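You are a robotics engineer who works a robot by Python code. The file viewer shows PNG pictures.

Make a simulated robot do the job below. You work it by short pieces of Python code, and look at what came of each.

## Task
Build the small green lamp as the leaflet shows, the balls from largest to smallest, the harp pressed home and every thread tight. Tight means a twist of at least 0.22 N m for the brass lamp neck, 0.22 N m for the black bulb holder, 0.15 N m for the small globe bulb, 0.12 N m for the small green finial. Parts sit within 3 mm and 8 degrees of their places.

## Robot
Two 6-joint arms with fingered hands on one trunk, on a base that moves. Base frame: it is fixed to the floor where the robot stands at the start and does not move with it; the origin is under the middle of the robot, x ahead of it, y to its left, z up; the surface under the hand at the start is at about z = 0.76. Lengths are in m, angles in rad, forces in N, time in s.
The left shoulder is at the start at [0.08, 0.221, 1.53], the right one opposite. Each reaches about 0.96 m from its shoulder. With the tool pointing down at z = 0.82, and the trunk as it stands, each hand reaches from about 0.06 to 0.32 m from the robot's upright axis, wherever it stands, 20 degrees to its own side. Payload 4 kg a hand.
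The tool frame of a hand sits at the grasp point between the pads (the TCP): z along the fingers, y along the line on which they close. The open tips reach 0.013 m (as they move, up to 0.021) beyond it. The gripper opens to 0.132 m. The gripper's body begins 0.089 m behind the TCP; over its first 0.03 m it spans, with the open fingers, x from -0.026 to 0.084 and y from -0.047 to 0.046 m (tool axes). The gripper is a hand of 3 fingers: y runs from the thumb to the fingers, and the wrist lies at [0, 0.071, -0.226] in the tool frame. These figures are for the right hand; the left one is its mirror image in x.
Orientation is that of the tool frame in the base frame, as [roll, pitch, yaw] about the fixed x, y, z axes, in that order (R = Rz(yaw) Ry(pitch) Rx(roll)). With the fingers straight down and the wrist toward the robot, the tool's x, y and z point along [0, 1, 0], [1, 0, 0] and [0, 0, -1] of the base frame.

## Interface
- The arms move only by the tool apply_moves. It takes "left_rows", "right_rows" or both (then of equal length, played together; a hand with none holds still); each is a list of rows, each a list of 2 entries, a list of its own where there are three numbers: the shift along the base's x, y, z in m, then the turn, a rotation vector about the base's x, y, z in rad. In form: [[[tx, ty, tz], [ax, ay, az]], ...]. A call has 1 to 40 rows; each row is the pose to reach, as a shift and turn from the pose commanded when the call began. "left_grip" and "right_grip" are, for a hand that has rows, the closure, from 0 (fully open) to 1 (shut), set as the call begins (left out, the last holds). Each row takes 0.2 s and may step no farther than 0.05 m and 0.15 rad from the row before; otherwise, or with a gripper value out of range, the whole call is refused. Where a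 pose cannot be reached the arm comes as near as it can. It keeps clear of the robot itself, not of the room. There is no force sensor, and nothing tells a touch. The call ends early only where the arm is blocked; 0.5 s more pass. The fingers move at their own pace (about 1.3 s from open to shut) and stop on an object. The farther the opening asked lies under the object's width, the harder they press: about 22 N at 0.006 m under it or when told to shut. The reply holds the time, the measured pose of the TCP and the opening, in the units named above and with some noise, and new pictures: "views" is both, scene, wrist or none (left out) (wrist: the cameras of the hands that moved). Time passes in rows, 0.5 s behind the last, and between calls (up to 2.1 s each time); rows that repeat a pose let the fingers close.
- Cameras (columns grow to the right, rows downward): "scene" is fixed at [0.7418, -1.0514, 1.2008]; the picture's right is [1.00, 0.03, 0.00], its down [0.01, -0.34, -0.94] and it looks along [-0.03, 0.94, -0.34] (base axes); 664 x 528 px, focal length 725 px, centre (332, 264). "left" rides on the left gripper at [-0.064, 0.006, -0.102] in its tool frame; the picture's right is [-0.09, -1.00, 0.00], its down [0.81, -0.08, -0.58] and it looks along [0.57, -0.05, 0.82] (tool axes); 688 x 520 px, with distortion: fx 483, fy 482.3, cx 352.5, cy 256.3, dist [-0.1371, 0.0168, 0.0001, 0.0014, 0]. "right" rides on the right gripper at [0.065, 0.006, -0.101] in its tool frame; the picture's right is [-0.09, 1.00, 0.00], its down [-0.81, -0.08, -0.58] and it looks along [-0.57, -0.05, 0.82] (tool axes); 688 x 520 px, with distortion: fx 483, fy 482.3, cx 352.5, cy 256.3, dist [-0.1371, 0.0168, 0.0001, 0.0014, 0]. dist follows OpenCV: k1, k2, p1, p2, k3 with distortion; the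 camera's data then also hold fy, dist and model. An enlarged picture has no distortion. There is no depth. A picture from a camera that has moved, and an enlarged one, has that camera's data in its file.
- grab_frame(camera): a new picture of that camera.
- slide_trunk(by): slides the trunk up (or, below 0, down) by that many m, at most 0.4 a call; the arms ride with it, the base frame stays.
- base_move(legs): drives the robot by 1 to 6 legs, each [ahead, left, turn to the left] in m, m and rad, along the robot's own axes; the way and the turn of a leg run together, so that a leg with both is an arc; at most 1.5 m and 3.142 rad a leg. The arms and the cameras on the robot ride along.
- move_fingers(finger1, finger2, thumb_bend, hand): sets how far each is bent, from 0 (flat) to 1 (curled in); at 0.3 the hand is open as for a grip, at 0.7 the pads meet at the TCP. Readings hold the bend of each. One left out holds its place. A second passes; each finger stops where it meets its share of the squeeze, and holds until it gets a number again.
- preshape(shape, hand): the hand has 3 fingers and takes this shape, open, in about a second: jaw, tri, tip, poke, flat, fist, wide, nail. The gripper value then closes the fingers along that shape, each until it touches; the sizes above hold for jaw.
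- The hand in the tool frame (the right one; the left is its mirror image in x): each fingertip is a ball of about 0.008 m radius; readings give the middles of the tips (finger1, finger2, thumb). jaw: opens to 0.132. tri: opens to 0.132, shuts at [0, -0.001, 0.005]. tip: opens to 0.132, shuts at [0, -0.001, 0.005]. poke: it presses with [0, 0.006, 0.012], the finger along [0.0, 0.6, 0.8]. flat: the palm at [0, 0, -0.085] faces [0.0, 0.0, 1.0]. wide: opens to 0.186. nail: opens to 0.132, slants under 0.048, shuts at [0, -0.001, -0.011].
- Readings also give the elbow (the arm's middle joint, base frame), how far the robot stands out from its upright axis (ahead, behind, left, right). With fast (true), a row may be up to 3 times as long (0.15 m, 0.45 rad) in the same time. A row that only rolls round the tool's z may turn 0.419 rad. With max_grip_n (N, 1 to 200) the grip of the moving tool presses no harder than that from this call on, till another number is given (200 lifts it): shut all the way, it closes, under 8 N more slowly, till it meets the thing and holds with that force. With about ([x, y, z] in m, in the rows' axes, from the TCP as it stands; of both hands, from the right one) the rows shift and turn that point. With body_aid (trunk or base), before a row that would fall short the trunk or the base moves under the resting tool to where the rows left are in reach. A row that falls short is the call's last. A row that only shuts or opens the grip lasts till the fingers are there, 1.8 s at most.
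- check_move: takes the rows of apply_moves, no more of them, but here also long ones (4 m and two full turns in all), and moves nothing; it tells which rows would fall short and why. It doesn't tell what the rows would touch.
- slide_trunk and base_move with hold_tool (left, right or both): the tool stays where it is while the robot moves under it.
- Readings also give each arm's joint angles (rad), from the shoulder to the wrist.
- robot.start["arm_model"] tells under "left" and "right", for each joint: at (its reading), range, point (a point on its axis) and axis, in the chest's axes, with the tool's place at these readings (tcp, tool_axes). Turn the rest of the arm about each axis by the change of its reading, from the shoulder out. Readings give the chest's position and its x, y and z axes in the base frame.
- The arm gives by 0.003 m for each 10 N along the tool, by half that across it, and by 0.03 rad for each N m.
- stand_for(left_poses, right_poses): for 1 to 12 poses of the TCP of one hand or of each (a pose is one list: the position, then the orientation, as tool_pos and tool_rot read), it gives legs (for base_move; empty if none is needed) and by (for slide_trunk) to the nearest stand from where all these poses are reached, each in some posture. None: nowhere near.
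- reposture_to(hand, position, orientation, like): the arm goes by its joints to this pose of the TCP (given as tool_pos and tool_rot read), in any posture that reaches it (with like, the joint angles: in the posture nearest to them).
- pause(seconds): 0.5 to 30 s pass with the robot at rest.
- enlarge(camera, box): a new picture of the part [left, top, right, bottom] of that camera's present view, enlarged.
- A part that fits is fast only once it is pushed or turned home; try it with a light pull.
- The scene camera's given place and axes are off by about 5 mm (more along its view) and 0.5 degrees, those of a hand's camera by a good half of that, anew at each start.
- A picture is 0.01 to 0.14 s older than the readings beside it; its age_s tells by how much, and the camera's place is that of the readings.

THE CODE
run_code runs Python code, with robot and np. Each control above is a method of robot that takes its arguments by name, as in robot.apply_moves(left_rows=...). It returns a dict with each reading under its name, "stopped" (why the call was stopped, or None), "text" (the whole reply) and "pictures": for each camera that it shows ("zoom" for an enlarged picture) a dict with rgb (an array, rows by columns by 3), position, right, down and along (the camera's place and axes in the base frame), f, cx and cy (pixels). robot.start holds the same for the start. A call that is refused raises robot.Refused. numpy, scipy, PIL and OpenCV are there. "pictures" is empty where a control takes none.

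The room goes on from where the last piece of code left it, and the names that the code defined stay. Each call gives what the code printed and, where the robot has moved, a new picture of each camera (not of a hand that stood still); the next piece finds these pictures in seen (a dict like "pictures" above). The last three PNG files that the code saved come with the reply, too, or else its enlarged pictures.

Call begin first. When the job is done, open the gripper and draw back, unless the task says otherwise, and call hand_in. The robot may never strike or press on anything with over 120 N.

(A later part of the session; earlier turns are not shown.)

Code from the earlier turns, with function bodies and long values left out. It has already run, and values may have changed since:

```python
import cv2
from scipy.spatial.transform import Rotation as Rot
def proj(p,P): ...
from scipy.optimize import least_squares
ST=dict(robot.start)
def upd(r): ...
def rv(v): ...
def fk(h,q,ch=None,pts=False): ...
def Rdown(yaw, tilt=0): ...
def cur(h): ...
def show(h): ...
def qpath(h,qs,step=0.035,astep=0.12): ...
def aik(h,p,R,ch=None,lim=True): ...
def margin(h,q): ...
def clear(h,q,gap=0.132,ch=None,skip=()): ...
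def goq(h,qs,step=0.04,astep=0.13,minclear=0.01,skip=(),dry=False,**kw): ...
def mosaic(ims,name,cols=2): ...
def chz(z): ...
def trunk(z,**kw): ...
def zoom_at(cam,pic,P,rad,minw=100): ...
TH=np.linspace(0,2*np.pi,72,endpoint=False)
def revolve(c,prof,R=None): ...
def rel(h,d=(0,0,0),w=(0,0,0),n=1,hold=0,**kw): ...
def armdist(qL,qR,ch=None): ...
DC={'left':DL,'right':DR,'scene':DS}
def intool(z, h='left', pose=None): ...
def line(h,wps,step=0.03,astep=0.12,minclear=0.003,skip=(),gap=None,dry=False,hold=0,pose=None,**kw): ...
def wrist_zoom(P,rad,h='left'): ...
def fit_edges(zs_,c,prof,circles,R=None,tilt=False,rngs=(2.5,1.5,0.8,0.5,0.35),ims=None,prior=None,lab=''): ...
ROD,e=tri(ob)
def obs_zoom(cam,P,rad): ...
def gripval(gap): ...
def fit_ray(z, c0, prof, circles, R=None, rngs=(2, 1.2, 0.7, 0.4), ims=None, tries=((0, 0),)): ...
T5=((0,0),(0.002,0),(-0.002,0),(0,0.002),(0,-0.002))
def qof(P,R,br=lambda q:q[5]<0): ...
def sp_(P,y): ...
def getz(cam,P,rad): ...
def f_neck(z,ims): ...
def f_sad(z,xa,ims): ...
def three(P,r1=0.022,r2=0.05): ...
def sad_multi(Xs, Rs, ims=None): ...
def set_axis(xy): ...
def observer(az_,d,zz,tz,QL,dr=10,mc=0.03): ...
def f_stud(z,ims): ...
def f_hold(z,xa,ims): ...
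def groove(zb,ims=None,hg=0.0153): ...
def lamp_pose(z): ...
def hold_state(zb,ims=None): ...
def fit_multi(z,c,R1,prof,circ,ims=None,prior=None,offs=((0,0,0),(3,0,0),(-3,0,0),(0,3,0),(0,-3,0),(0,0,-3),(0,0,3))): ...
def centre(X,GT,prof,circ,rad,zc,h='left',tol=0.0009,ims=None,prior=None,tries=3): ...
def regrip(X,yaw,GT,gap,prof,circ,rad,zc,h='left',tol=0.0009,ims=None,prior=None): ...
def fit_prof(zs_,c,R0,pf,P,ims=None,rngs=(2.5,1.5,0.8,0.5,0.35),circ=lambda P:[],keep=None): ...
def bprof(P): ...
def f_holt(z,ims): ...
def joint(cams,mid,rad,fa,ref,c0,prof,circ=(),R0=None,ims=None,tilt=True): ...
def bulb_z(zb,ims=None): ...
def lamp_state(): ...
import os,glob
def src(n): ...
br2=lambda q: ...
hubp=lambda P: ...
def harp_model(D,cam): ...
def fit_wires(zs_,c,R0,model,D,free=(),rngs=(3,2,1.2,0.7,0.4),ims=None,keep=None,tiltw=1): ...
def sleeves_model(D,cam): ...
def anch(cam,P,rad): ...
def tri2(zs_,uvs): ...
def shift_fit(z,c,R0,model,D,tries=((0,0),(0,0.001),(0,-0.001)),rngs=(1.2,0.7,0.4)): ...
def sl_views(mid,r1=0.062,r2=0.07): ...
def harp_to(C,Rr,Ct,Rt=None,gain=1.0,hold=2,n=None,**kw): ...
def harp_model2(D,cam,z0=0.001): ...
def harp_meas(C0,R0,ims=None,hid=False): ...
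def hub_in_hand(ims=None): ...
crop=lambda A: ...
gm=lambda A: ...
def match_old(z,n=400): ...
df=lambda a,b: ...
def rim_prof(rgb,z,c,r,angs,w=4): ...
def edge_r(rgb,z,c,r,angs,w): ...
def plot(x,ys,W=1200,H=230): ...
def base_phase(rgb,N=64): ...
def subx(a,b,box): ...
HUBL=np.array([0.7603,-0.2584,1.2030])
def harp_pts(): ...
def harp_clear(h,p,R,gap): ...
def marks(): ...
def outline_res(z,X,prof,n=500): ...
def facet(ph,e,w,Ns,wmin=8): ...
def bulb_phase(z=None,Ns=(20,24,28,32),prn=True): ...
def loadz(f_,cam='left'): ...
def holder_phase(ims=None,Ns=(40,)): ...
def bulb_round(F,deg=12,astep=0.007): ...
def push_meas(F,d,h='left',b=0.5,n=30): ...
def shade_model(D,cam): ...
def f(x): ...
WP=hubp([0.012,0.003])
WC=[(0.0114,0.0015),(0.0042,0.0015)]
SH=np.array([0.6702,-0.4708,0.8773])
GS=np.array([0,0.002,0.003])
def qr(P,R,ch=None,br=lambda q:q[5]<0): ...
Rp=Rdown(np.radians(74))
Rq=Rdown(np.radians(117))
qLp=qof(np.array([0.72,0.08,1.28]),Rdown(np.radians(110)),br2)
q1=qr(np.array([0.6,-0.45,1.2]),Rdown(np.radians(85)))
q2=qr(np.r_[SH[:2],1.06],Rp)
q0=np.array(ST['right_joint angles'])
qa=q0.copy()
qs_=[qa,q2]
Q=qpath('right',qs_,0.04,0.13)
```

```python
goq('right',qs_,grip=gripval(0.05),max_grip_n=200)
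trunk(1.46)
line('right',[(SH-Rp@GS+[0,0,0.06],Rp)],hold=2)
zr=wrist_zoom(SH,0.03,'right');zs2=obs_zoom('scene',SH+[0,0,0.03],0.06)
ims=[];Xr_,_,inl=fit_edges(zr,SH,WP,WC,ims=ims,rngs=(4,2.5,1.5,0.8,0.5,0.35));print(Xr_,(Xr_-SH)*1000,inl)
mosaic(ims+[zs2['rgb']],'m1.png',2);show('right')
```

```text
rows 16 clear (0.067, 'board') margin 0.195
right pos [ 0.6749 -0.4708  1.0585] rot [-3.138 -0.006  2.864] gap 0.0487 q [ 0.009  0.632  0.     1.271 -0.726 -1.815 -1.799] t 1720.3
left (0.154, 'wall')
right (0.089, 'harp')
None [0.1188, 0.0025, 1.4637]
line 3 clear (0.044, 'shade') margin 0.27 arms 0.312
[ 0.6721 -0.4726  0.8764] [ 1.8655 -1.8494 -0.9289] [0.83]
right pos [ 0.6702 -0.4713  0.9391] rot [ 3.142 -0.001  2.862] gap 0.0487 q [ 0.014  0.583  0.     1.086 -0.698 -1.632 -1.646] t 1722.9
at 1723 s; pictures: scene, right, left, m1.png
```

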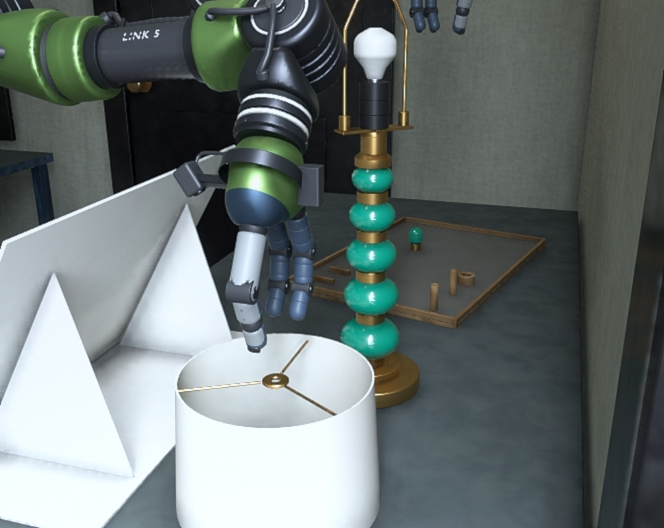

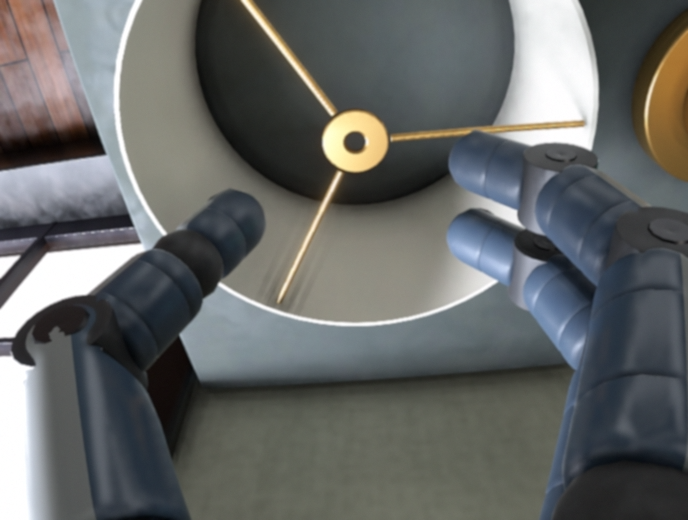

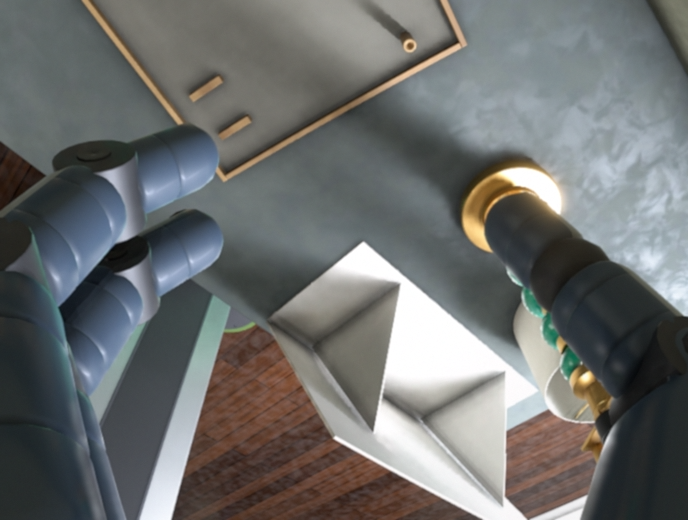

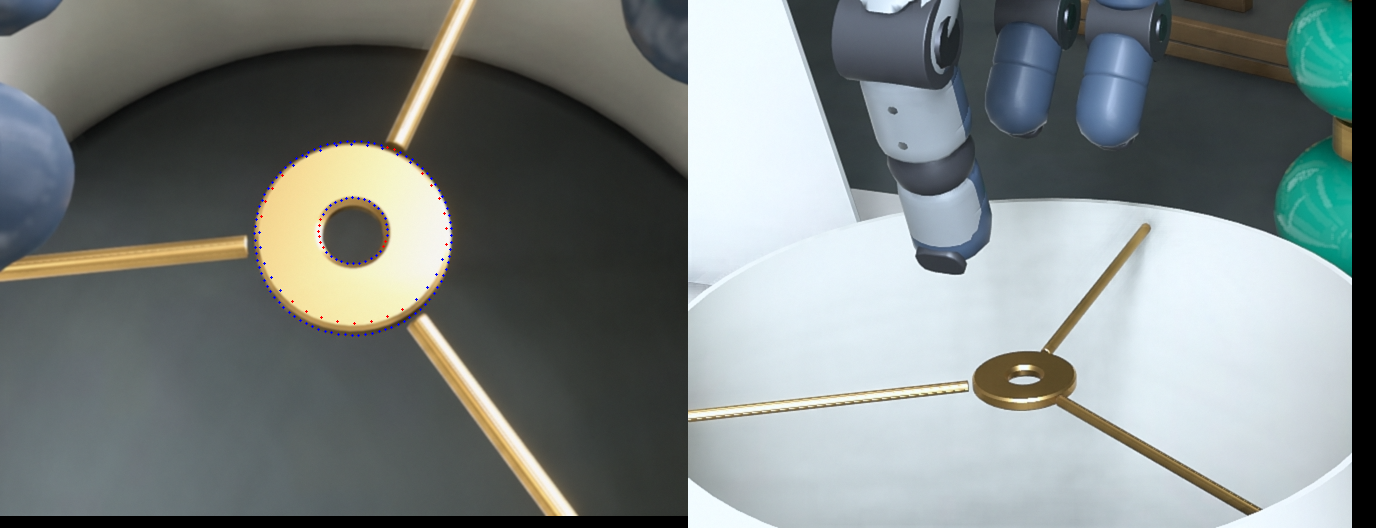

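```python
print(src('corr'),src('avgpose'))
CVR=[];ims=[]
for y,dz,tx,ty in((74,0.06,0,0),(74,0.03,0,0),(55,0.035,0,0),(100,0.035,0,0),(120,0.05,0,0),(100,0.09,0.15,0),(74,0.04,0.2,0),(74,0.04,0,0.2),(74,0.04,-0.12,-0.15),(74,0.11,0,0.1)):
    R=Rdown(np.radians(y))@rv([tx,ty,0]);P_=SH-R@(GS+[0,0,dz])
    try: line('right',[(P_,R)],hold=2,minclear=0.008)
    except AssertionError as e: print('skip',y,dz,e);continue
    pos=[];
    for k in range(2): upd(robot.pause(seconds=0.5));pos.append(cur('right'))
    pose=(np.mean([p for p,_ in pos],0),Rot.from_matrix([r for _,r in pos]).mean().as_matrix())
    pic=intool(robot.grab_frame(camera='right')['pictures']['right'],'right',pose);raw=zoom_at('right',pic,SH,0.03);z=intool(raw,'right',pose)
    X,g=fit_ray(z,Xr_,WP,[],ims=ims,rngs=(3,2,1.2,0.7,0.4),tries=T5);CVR.append((raw,pose,proj(z,X),g));print(y,dz,((X-SH)*1000).round(1),g)
mosaic(ims[-4:],'m1.png',2)
```

```text
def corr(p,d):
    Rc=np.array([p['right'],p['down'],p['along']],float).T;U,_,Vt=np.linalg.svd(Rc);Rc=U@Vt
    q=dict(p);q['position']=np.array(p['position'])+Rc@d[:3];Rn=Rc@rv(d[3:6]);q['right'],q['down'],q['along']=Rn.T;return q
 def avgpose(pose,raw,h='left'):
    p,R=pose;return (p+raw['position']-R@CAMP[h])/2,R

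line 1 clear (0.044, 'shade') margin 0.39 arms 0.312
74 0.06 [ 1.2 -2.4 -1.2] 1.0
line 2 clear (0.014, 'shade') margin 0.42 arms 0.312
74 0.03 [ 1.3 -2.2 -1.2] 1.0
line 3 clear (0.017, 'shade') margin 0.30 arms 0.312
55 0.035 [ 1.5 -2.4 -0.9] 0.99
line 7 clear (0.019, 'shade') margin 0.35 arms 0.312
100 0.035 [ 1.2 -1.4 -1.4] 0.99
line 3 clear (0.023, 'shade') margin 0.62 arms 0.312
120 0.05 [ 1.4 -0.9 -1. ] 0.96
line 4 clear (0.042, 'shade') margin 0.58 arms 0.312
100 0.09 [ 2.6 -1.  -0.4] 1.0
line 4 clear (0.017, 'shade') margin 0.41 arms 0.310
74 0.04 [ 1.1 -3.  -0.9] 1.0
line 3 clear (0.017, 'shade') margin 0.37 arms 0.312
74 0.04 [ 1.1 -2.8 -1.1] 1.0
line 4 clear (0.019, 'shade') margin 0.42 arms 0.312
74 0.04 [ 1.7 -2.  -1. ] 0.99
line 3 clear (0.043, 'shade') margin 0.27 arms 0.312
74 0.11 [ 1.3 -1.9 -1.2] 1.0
at 1748 s; pictures: scene, right, m1.png
```

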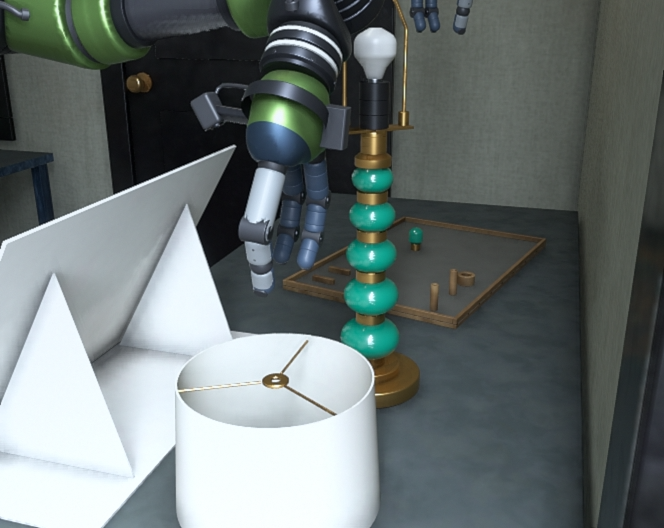

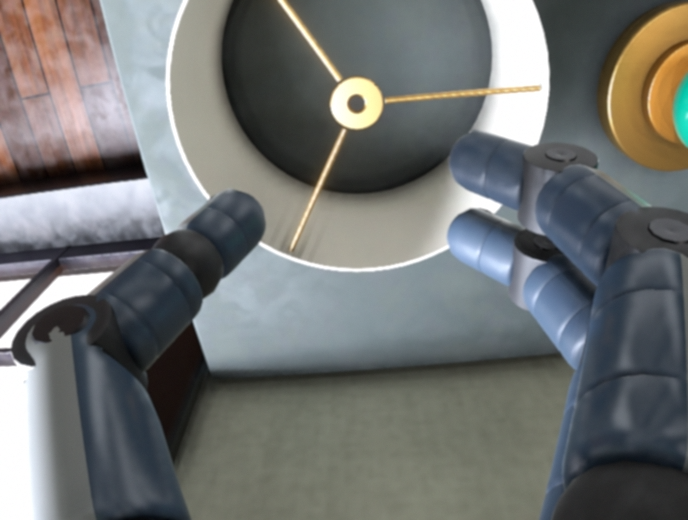

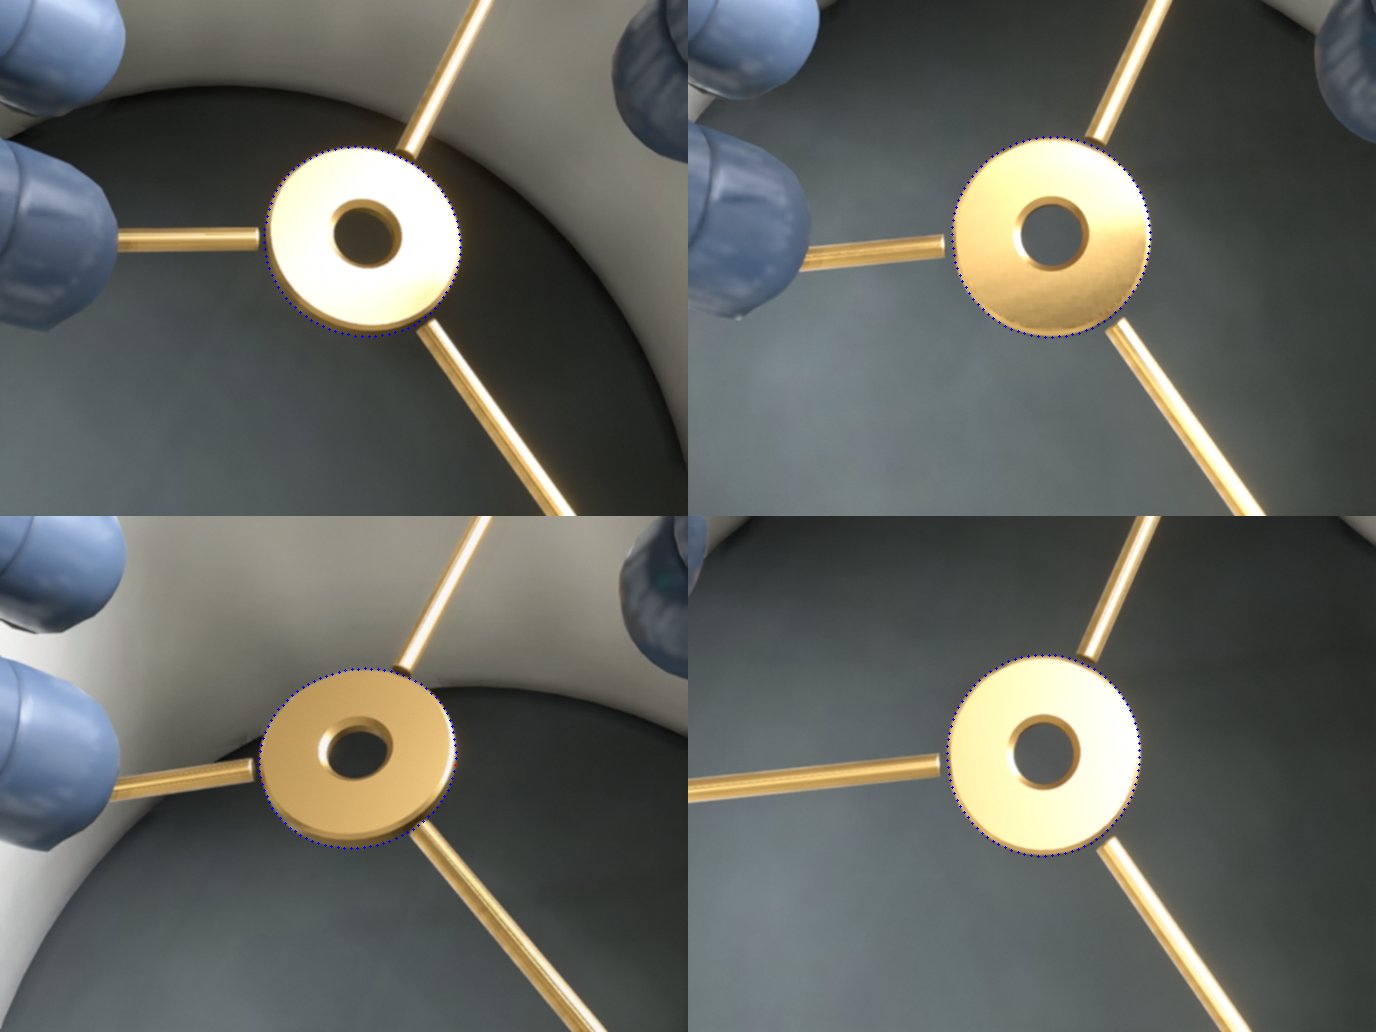

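```python
DCR0=DC['right'].copy();OB=[]
for raw,pose,uv,g in CVR:
    z=intool(raw,'right',pose);X,_,inl=fit_edges(z,Xr_,WP,[],rngs=(1.5,0.8,0.5,0.35),prior=[1,1,1]);Rc=np.array([z['right'],z['down'],z['along']]).T;OB.append(Rc.T@(X-z['position']))
def f(x):
    DC['right']=x[:6];r=[]
    for (raw,pose,uv,g),o in zip(CVR,OB):
        z=intool(raw,'right',pose);Rc=np.array([z['right'],z['down'],z['along']]).T;m=Rc.T@(x[6:9]-z['position']);d=o/np.linalg.norm(o)
        e=m-o*x[9];r+=list((e-d*(e@d))/0.0004)+[(e@d)/0.0008]
    return np.r_[r,x[:3]/0.003,x[3:6]/0.005,(x[6:9]-SH)/0.001,(x[9]-1)/0.006]
s=least_squares(f,np.r_[DCR0,SH,1],x_scale=0.001);DC['right']=s.x[:6].copy()
print(DCR0,s.x[:6],(s.x[6:9]-SH)*1000,s.x[9]);print(s.fun[:40].reshape(-1,4).round(1));print(np.sqrt(np.diag(np.linalg.inv(s.jac.T@s.jac))).round(4))
SH2=s.x[6:9].copy()
```

```text
[-0.002   0.003  -0.0029 -0.0011  0.0036 -0.0007] [-0.0011  0.0024 -0.0067 -0.0009 -0.0014 -0.0002] [-0.2368 -1.4702  0.0597] 1.003883029793318
[[ 0.4  0.6  0.1 -1.8]
 [-0.3  0.6  0.1  1.8]
 [-1.4 -1.8 -0.3 -6.3]
 [-0.7  0.9  0.2 -2.3]
 [ 0.2  0.6  0.1  1. ]
 [-0.6 -2.1 -0.7  1.8]
 [ 1.5  0.4  0.1  1.1]
 [ 1.5 -0.3 -0.1  1.9]
 [-0.5  0.5  0.1  0.6]
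 [-0.1  1.   0.3  1.8]]
[0.0007 0.0008 0.0011 0.0036 0.004  0.0046 0.0004 0.0004 0.0007 0.0048]
at 1748 s; pictures: none, as the robot has not moved
```

```python
SH=SH2.copy()
def draw_tips(z,h='right',extra=()):
    p,R=cur(h);im=z['rgb'].copy()
    for t in ST[h+'_fingertips']:
        P=p+R@np.array(t);d=P-z['position'];n=np.linalg.norm(d);d/=n;a=np.cross(d,[0,0,1.]);a/=np.linalg.norm(a);b=np.cross(d,a)
        for u in proj(z,P+0.008*(np.outer(np.cos(TH[::2]),a)+np.outer(np.sin(TH[::2]),b))): cv2.circle(im,(int(u[0]),int(u[1])),1,(255,0,0),-1)
    for P in extra:
        for u in proj(z,P): cv2.circle(im,(int(u[0]),int(u[1])),1,(0,200,0),-1)
    return np.ascontiguousarray(np.rot90(im,2)) if np.array(z['down'])[2]>0 else im
line('right',[(SH-Rp@GS+[0,0,0.05],Rp),(SH-Rp@GS+[0,0,0.013],Rp)],hold=3,skip=('shade',),step=0.02,grip=gripval(0.036))
zr=wrist_zoom(SH+[0,0,0.006],0.035,'right');zs2=obs_zoom('scene',SH+[0,0,0.01],0.03)
ring=revolve(SH,[(0.0114,0.0015)])[::2]
mosaic([draw_tips(zr,extra=[ring]),draw_tips(zs2,extra=[ring])],'m1.png',2);show('right');print(ST['right_fingertips'])
```

```text
line 6 clear (0.058, 'board') margin 0.29 arms 0.312
right pos [ 0.6722 -0.474   0.8942] rot [-3.14  -0.003  2.859] gap 0.0353 q [ 0.016  0.614  0.     0.904 -0.702 -1.52  -1.552] t 1749.7
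[[0.0119, 0.027, 0.0054], [-0.0118, 0.0258, 0.0064], [0.0, -0.0275, 0.0031]]
at 1750 s; pictures: scene, right, m1.png
```

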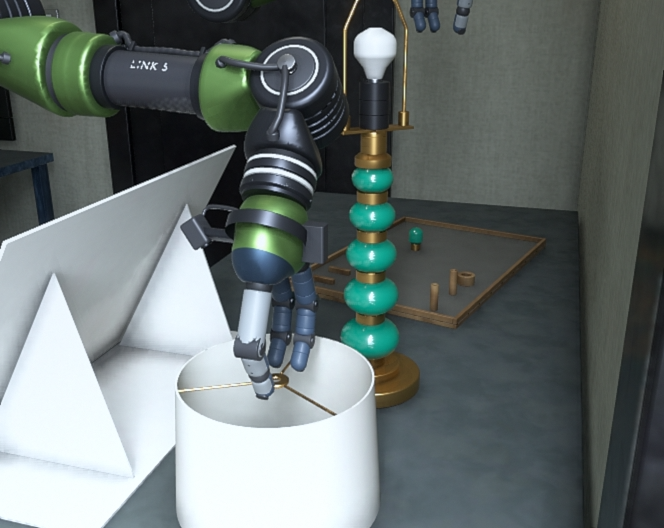

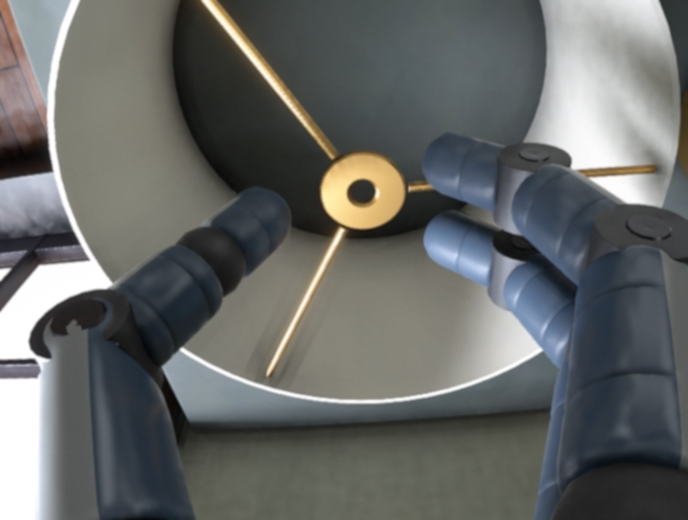

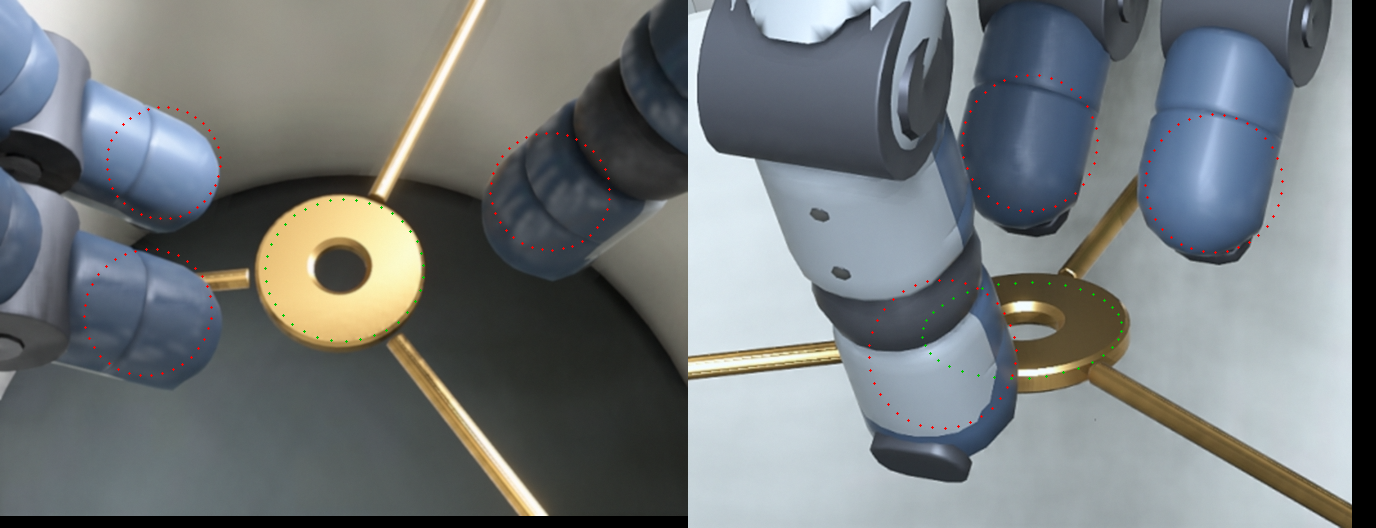

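```python
GS=np.array([0,0.002,0.0042])
def washer_in_hand(X0,zfix=None,ims=None,rad=0.03):
    pos=[]
    for k in range(2): upd(robot.pause(seconds=0.5));pos.append(cur('right'))
    pose=(np.mean([p for p,_ in pos],0),Rot.from_matrix([r for _,r in pos]).mean().as_matrix())
    pic=intool(robot.grab_frame(camera='right')['pictures']['right'],'right',pose);z=intool(zoom_at('right',pic,X0,rad),'right',pose)
    X,g=fit_ray(z,X0,WP,[(0.0042,0.0015)],rngs=(2,1.2,0.7,0.4),tries=T5,ims=ims)
    if zfix is not None: d=X-z['position'];X=z['position']+d*(zfix-z['position'][2])/d[2]
    e=pose[1].T@(X-pose[0]);print('washer',X.round(4),'in hand',(e*1000).round(1),g);return X,e,pose[1]
X,e,R=washer_in_hand(SH,SH[2])
rel('right',R@(e-GS-[0,0,0.011]),hold=2)
X,e,R=washer_in_hand(SH,SH[2])
rel('right',R@(e-GS-[0,0,0.005])*[0.7,0.7,1],hold=2,n=2)
X,e,R=washer_in_hand(SH,SH[2])
zr=wrist_zoom(SH+[0,0,0.003],0.035,'right');zs2=obs_zoom('scene',SH+[0,0,0.005],0.03)
mosaic([draw_tips(zr),draw_tips(zs2)],'m1.png',2);show('right')
```

```text
washer [ 0.6707 -0.4715  0.8774] in hand [ 2.2  1.9 16.7] 0.8
washer [ 0.6713 -0.4719  0.8774] in hand [ 0.8  1.3 14.4] 0.84
washer [ 0.6694 -0.4718  0.8774] in hand [1.  1.9 8. ] 0.79
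right pos [ 0.6699 -0.4739  0.8854] rot [-3.14  -0.003  2.859] gap 0.0353 q [ 0.016  0.613  0.     0.887 -0.702 -1.504 -1.539] t 1754.3
at 1754 s; pictures: scene, right, m1.png
```

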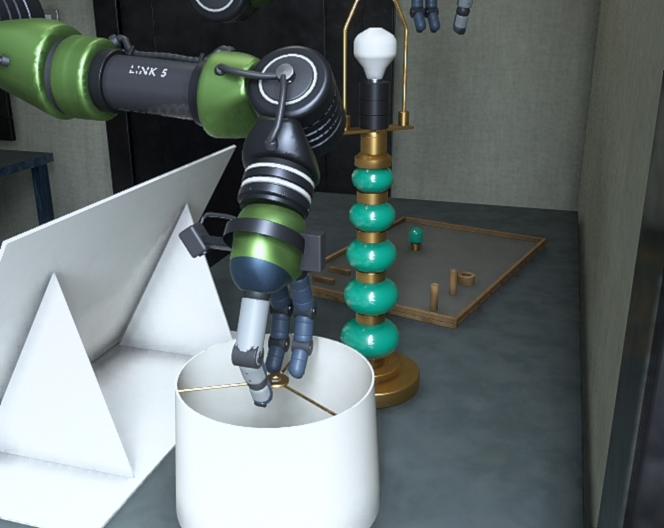

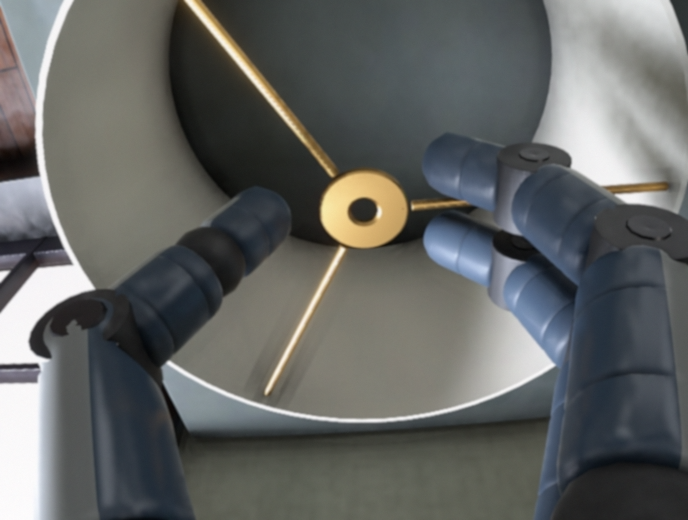

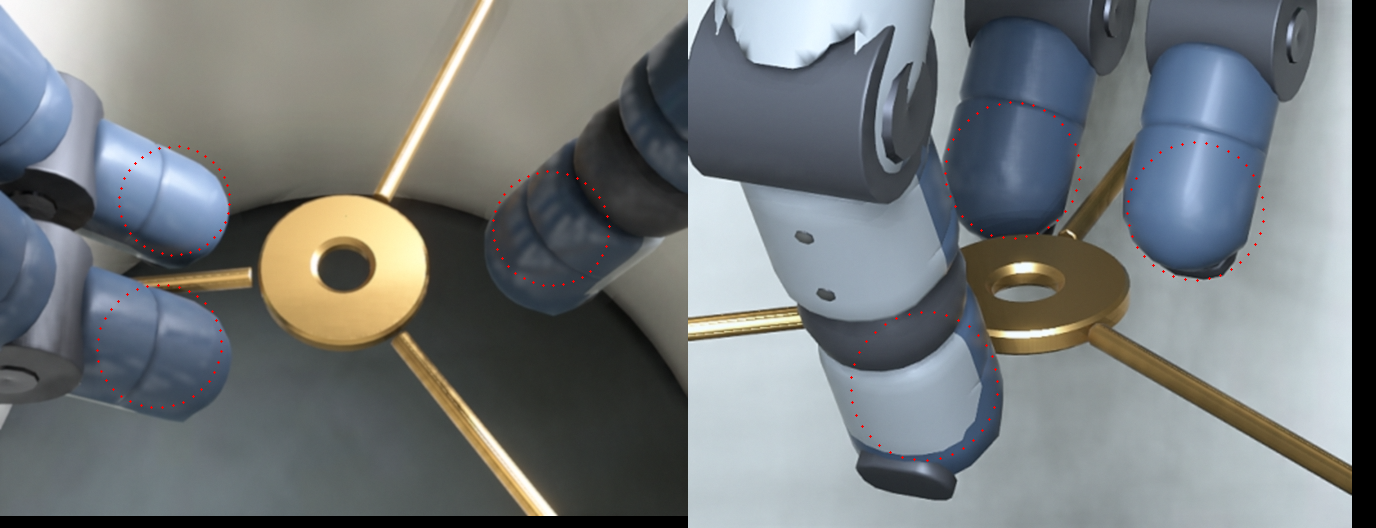

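```python
rel('right',R@(e-GS)*[0.7,0.7,1],hold=2,n=2)
X,e,R=washer_in_hand(SH,SH[2])
if np.linalg.norm((e-GS)[:2])>0.0009 or abs((e-GS)[2])>0.0009:
    rel('right',R@(e-GS)*0.7,hold=2);X,e,R=washer_in_hand(SH,SH[2])
zr=wrist_zoom(SH+[0,0,0.003],0.035,'right');zs2=obs_zoom('scene',SH+[0,0,0.005],0.03)
mosaic([draw_tips(zr),draw_tips(zs2)],'m1.png',2);show('right')
```

```text
washer [ 0.6712 -0.471   0.8774] in hand [-1.   1.6  5.5] 0.71
washer [ 0.6701 -0.4726  0.8774] in hand [0.8 0.9 3.3] 0.79
right pos [ 0.6706 -0.4737  0.8807] rot [-3.14  -0.003  2.859] gap 0.0353 q [ 0.014  0.616  0.     0.864 -0.703 -1.491 -1.525] t 1757.9
at 1758 s; pictures: scene, right, m1.png
```

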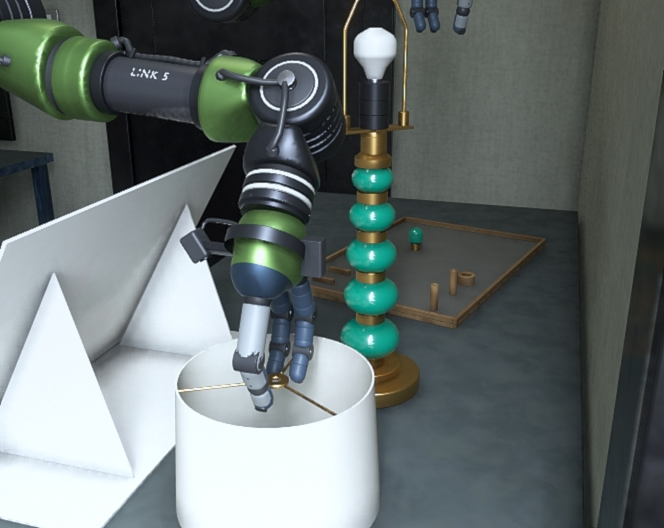

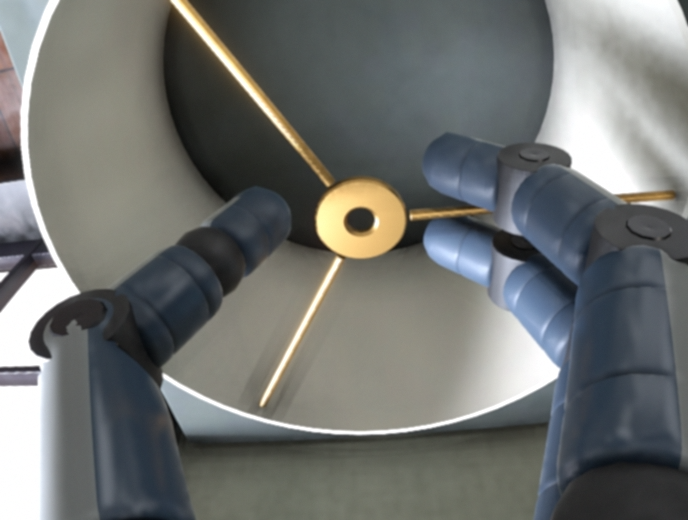

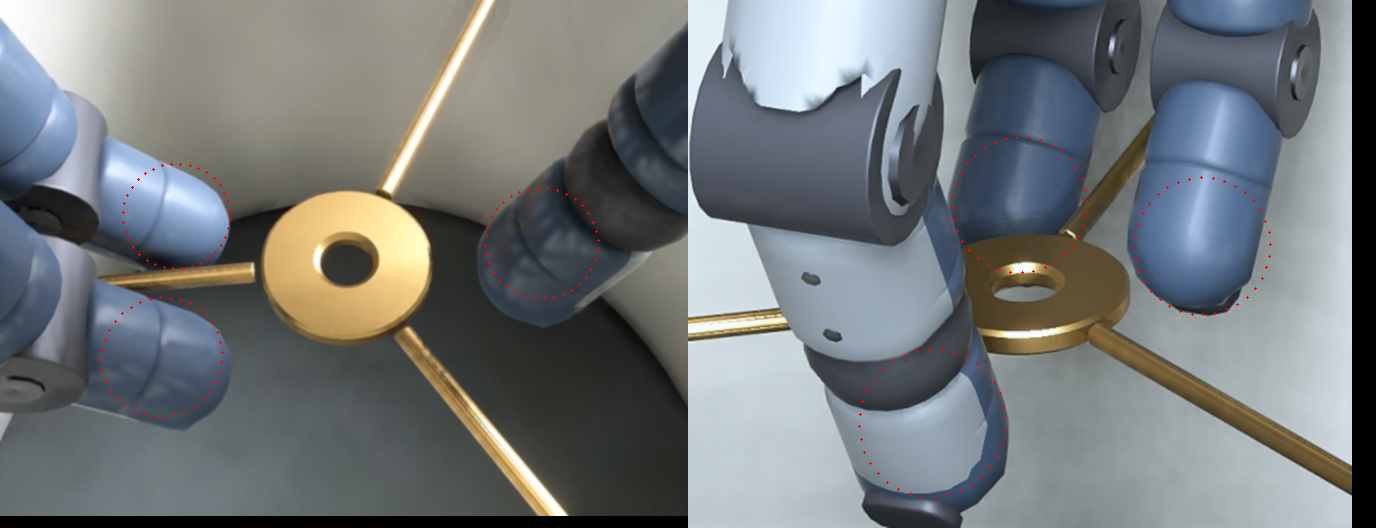

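```python
rel('right',[0,0,0],hold=6,grip=1.0,max_grip_n=6);print(ST['right_fingertips'],ST['right_finger_gap'])
X,e,R=washer_in_hand(SH,SH[2])
ims=[draw_tips(wrist_zoom(SH+[0,0,0.003],0.035,'right')),obs_zoom('scene',SH+[0,0,0.005],0.03)['rgb']]
rel('right',[0,0,0],hold=2,grip=1.0,max_grip_n=10)
rel('right',[0,0,0.012],n=6,hold=2);print(ST['right_fingertips'],ST['right_finger_gap'])
ims+=[draw_tips(wrist_zoom(SH+[0,0,0.015],0.035,'right')),obs_zoom('scene',SH+[0,0,0.017],0.03)['rgb']]
mosaic(ims,'m1.png',2);show('right')
```

```text
[[0.012, 0.0127, 0.0055], [-0.0126, 0.0122, 0.0048], [-0.0001, -0.0122, 0.0033]] 0.0095
washer [ 0.6741 -0.4698  0.8774] in hand [-2.2  4.7  3. ] 0.76
[[0.0118, 0.0036, 0.0026], [-0.0119, 0.005, 0.0035], [-0.0005, -0.0046, 0.0023]] 0.0012
right pos [ 0.6701 -0.4745  0.8943] rot [-3.14  -0.005  2.859] gap 0.0012 q [ 0.016  0.607  0.     0.915 -0.702 -1.522 -1.555] t 1764.5
at 1765 s; pictures: scene, right, m1.png
```

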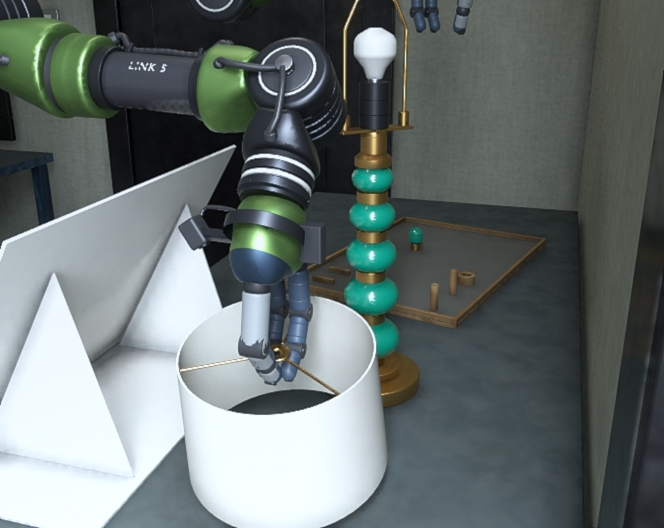

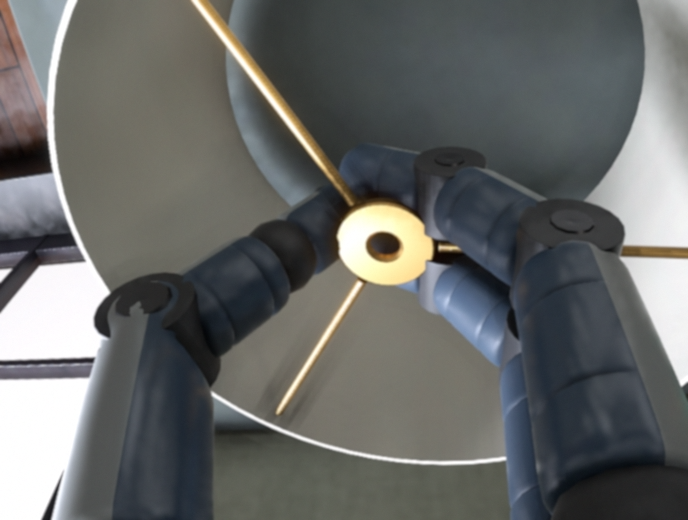

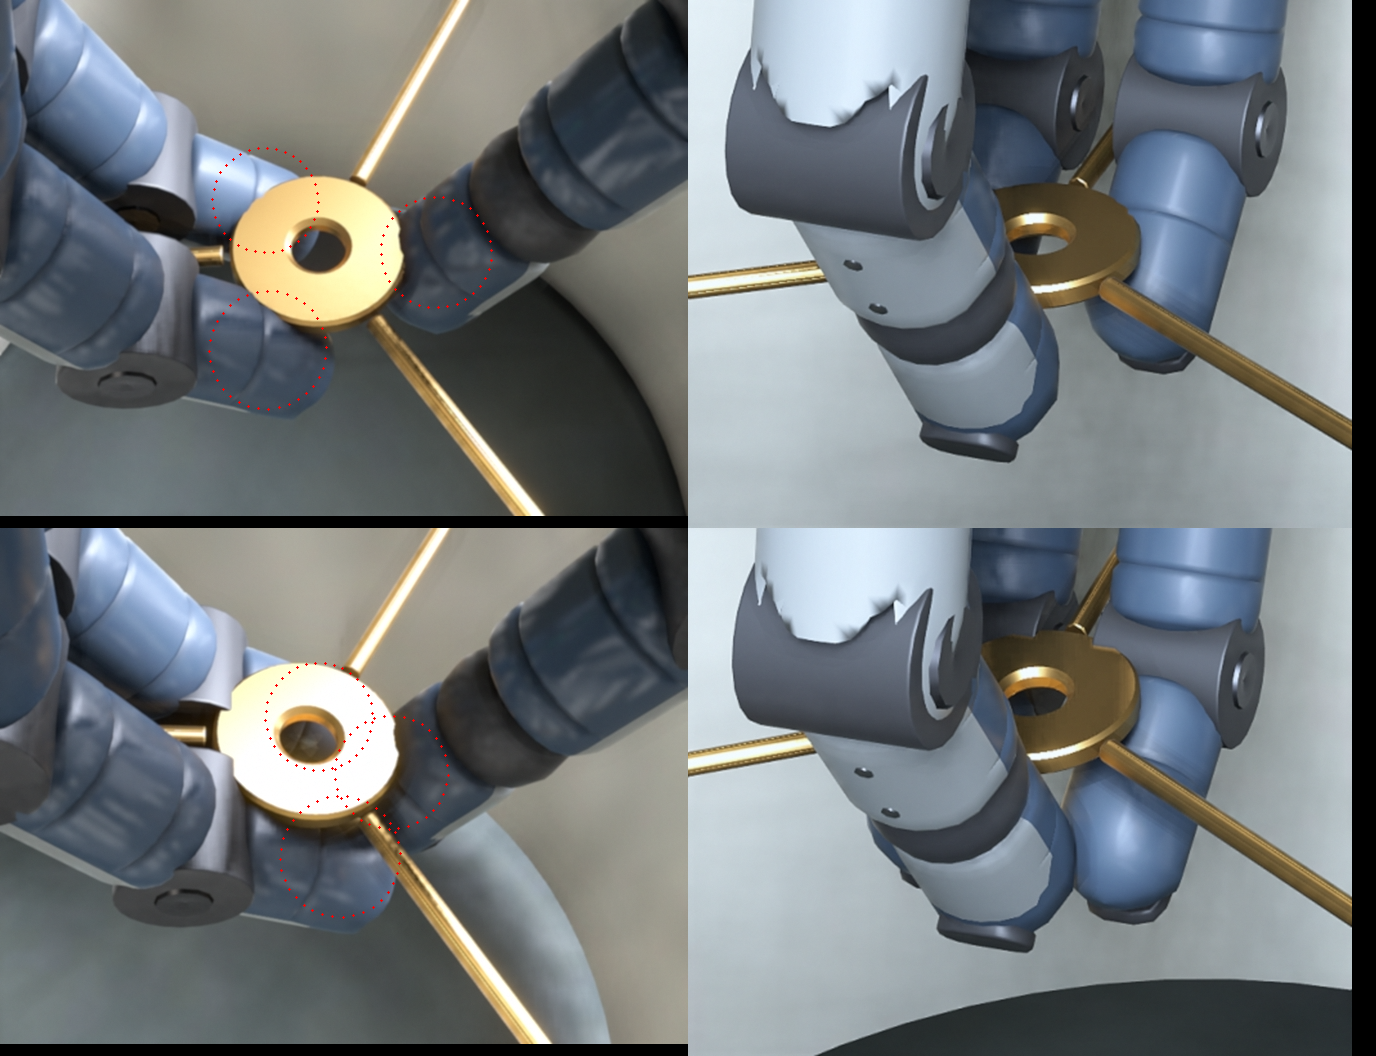

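```python
fs=sorted(glob.glob('pics/*_scene.png'),key=lambda s:int(os.path.basename(s).split('_')[0]));print(fs[-3:])
zs=obs_zoom('scene',SH+[0,0,-0.04],0.115);zr=intool(robot.grab_frame(camera='right')['pictures']['right'],'right',cur('right'))
zr=zoom_at('right',zr,SH+[0,0,0.02],0.2);zr=intool(zr,'right',cur('right'))
mosaic([zs['rgb'],zr['rgb']],'m1.png',2)
print(zs['f'],zr['f'])
```

```text
['pics/3579_scene.png', 'pics/3585_scene.png', 'pics/3587_scene.png']
1505.1 415.1
at 1765 s; pictures: m1.png
```

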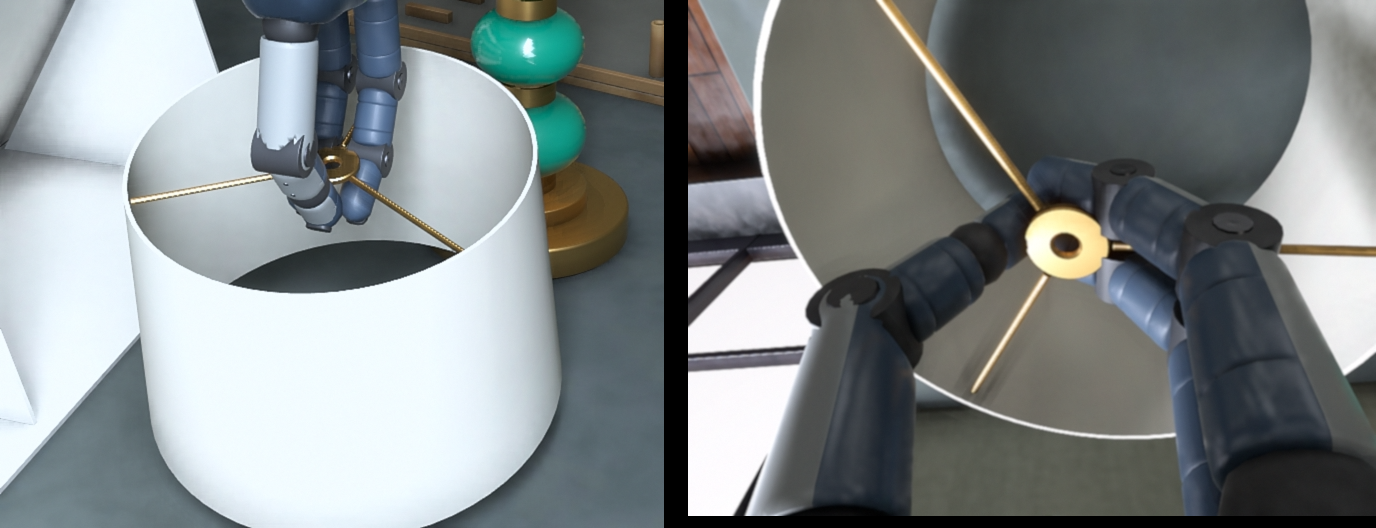

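```python
from scipy.spatial import cKDTree
def shade_fit(obs,c0,R0,D,free=()):
    # obs: (picture,'t' or 'b' (outer) or 'bi',u,v); origin at the washer's middle; D=(rt,zt,rb,zb)
    D=np.array(D,float);free=list(free);A=np.linspace(0,2*np.pi,1500)
    def f(x):
        R=rv([x[3],x[4],0])@R0;d=D.copy();d[free]=x[5:];r=[];C={}
        for z,k,u,v in obs:
            if (id(z),k) not in C:
                rr,zz={'t':(d[0],d[1]),'b':(d[2],d[3]),'bi':(d[2]-0.002,d[3])}[k];C[id(z),k]=proj(z,x[:3]+np.c_[rr*np.cos(A),rr*np.sin(A),np.full(len(A),zz)]@R.T)
            uv=C[id(z),k];i=np.argmin(((uv-[u,v])**2).sum(1));t=uv[(i+1)%1499]-uv[i-1 if i else 1498];t/=np.linalg.norm(t);r.append(((np.array([u,v])-uv[i])@[t[1],-t[0]])*((x[:3]-z['position'])@z['along'])/z['f']*1000)
        return np.array(r)
    s=least_squares(f,np.r_[c0,0,0,D[free]],x_scale=[0.001]*3+[0.01]*2+[0.001]*len(free),diff_step=1e-4);x=s.x;d=D.copy();d[free]=x[5:]
    return x[:3],rv([x[3],x[4],0])@R0,d,s.fun.round(1)
obs=[(zs,'t',122,190),(zs,'t',538,152),(zs,'t',310,293),(zs,'t',420,48),(zs,'t',200,79),(zs,'t',480,242),(zs,'b',200,508),(zs,'b',450,509),(zs,'b',530,448),(zs,'bi',360,240),(zs,'bi',260,262),(zs,'bi',440,248),
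     (zr,'t',754-688,90),(zr,'t',1130-688,439),(zr,'t',914-688,376),(zr,'bi',926-688,70),(zr,'bi',1311-688,50),(zr,'bi',1265-688,185)]
c_,R_,SHD,e=shade_fit(obs,SH+[0,0,0.027],rv([0.2,0.05,0]),[0.087,0.0065,0.097,-0.118],free=(2,3));print(c_,R_[:,2],np.degrees(np.arccos(R_[2,2])),SHD,e)
B_=revolve(c_,[(SHD[2],SHD[3])],R_);print('lowest',B_[B_[:,2].argmin()],'highest',B_[B_[:,2].argmax()],'bottom centre',B_.mean(0),'to lamp',np.linalg.norm(B_[:,:2]-ROD[:2],axis=1).min())
print(cur('right')[1].T@(c_-cur('right')[0]))
```

```text
[ 0.6712 -0.4677  0.9039] [-0.0338 -0.1873  0.9817] 10.974166992015467 [ 0.087   0.0065  0.0953 -0.1187] [ 0.4 -0.8 -0.   0.1  0.3 -0.2 -2.   1.6  0.6  0.5  0.3 -0.1 -0.  -0.6 -0.1  0.6 -0.2 -1.2]
lowest [ 0.6597 -0.5378  0.7691] highest [ 0.6907 -0.3531  0.8054] bottom centre [ 0.6752 -0.4454  0.7873] to lamp 0.1112768822276802
[ 0.0009  0.0068 -0.0096]
at 1765 s; pictures: none, as the robot has not moved
```

```python
p,R=cur('right');gW=R.T@(c_-p);RS_in=R.T@R_
w=np.cross(R_[:,2],[0,0,1.]);w*=np.arcsin(np.linalg.norm(w))/np.linalg.norm(w);Rn=rv(w)@R
tg=np.array([0.668,-0.478,0.8773+0.012])
line('right',[(c_+[0,-0.005,-0.002]-(rv(w/2)@R)@gW,rv(w/2)@R),(tg-Rn@gW,Rn)],step=0.005,astep=0.025,hold=2,skip=('shade',),minclear=0.012)
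p,R=cur('right');c_=p+R@gW;R_=R@RS_in
zs=obs_zoom('scene',SH+[0,0,-0.04],0.115);zr=intool(robot.grab_frame(camera='right')['pictures']['right'],'right',cur('right'));zr=intool(zoom_at('right',zr,c_,0.2),'right',cur('right'))
def draw_shade(z,c,R):
    im=z['rgb'].copy()
    for u in proj(z,revolve(c,[(SHD[0],SHD[1]),(SHD[2],SHD[3])],R)):
        if np.isfinite(u).all() and np.abs(u).max()<5000: cv2.circle(im,(int(u[0]),int(u[1])),1,(255,0,0),-1)
    return im
mosaic([draw_shade(zs,c_,R_),draw_shade(zr,c_,R_)],'m1.png',2);print(c_,R_[:,2])
```

```text
line 8 clear (0.042, 'board') margin 0.50 arms 0.312
[ 0.6684 -0.4762  0.8885] [-0.0017  0.0052  1.    ]
at 1767 s; pictures: scene, right, m1.png
```

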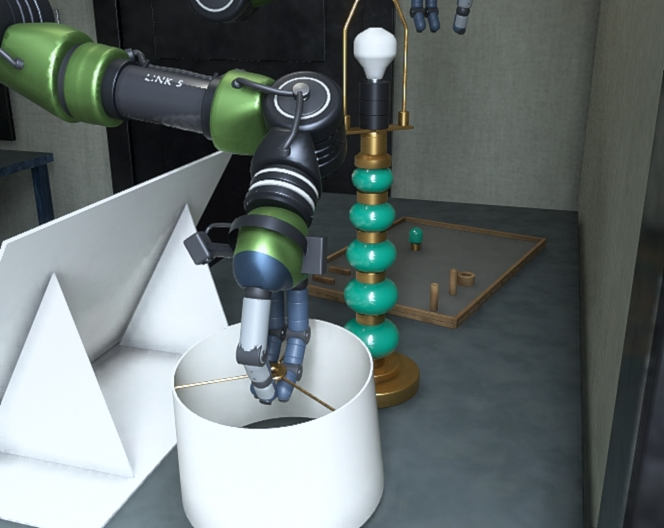

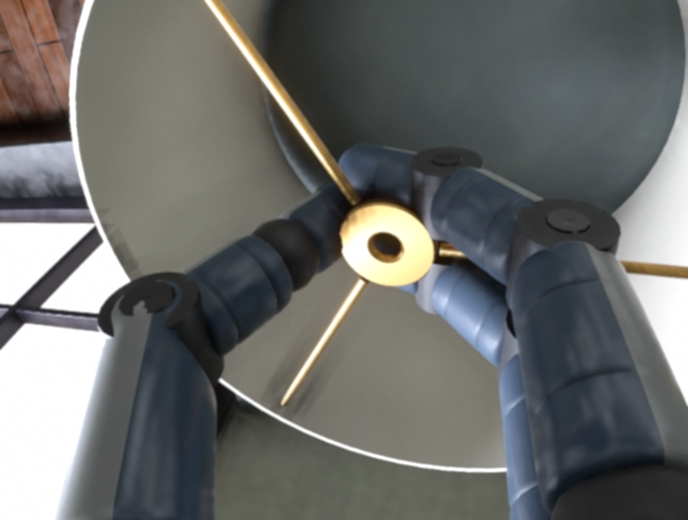

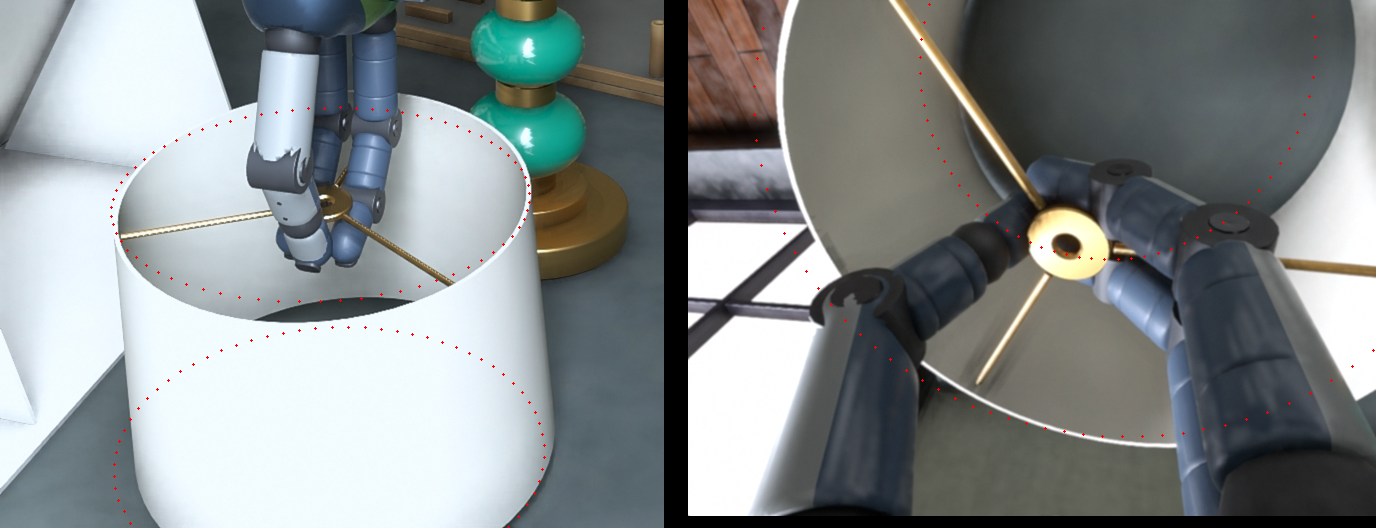

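```python
obs=[(zs,'t',115,228),(zs,'t',532,192),(zs,'t',310,323),(zs,'t',405,93),(zs,'t',200,120),(zs,'t',480,275),(zs,'b',160,518),(zs,'b',500,517),(zs,'b',540,478),(zs,'bi',370,299),(zs,'bi',270,314),(zs,'bi',400,299),
     (zr,'t',777-688,110),(zr,'t',1150-688,446),(zr,'t',918-688,365),(zr,'bi',962-688,90),(zr,'bi',1356-688,50),(zr,'bi',1300-688,200)]
c_,R_,_,e=shade_fit(obs,c_,rv([0.15,0.03,0]),SHD);print(c_,R_[:,2],np.degrees(np.arccos(R_[2,2])),e)
B_=revolve(c_,[(SHD[2],SHD[3])],R_);print('lowest',B_[B_[:,2].argmin()],'highest',B_[B_[:,2].argmax()],'bottom centre',B_.mean(0),'to lamp',np.linalg.norm(B_[:,:2]-ROD[:2],axis=1).min())
print(cur('right')[1].T@(c_-cur('right')[0]),ST['right_fingertips'],ST['right_bend']);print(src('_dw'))
mosaic([draw_shade(zs,c_,R_),draw_shade(zr,c_,R_)],'m1.png',2)
```

```text
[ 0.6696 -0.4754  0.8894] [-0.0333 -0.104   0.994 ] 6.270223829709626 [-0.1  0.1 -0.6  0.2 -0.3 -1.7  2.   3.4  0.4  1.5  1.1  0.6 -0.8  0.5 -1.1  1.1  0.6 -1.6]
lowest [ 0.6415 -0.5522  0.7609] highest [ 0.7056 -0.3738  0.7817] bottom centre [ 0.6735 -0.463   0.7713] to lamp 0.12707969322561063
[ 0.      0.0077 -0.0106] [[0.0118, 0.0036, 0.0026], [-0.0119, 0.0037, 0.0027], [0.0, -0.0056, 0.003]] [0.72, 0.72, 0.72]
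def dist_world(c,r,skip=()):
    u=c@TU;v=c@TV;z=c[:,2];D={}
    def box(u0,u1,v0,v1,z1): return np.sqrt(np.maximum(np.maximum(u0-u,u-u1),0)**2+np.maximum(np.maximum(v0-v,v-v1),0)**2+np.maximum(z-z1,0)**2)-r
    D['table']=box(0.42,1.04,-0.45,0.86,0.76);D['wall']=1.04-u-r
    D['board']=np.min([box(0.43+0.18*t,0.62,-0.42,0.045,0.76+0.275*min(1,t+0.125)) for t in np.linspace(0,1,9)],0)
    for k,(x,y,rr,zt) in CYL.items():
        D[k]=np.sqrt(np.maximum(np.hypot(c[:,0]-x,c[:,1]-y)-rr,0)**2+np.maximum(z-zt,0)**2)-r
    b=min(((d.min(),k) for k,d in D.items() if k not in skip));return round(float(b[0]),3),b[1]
at 1767 s; pictures: m1.png
```

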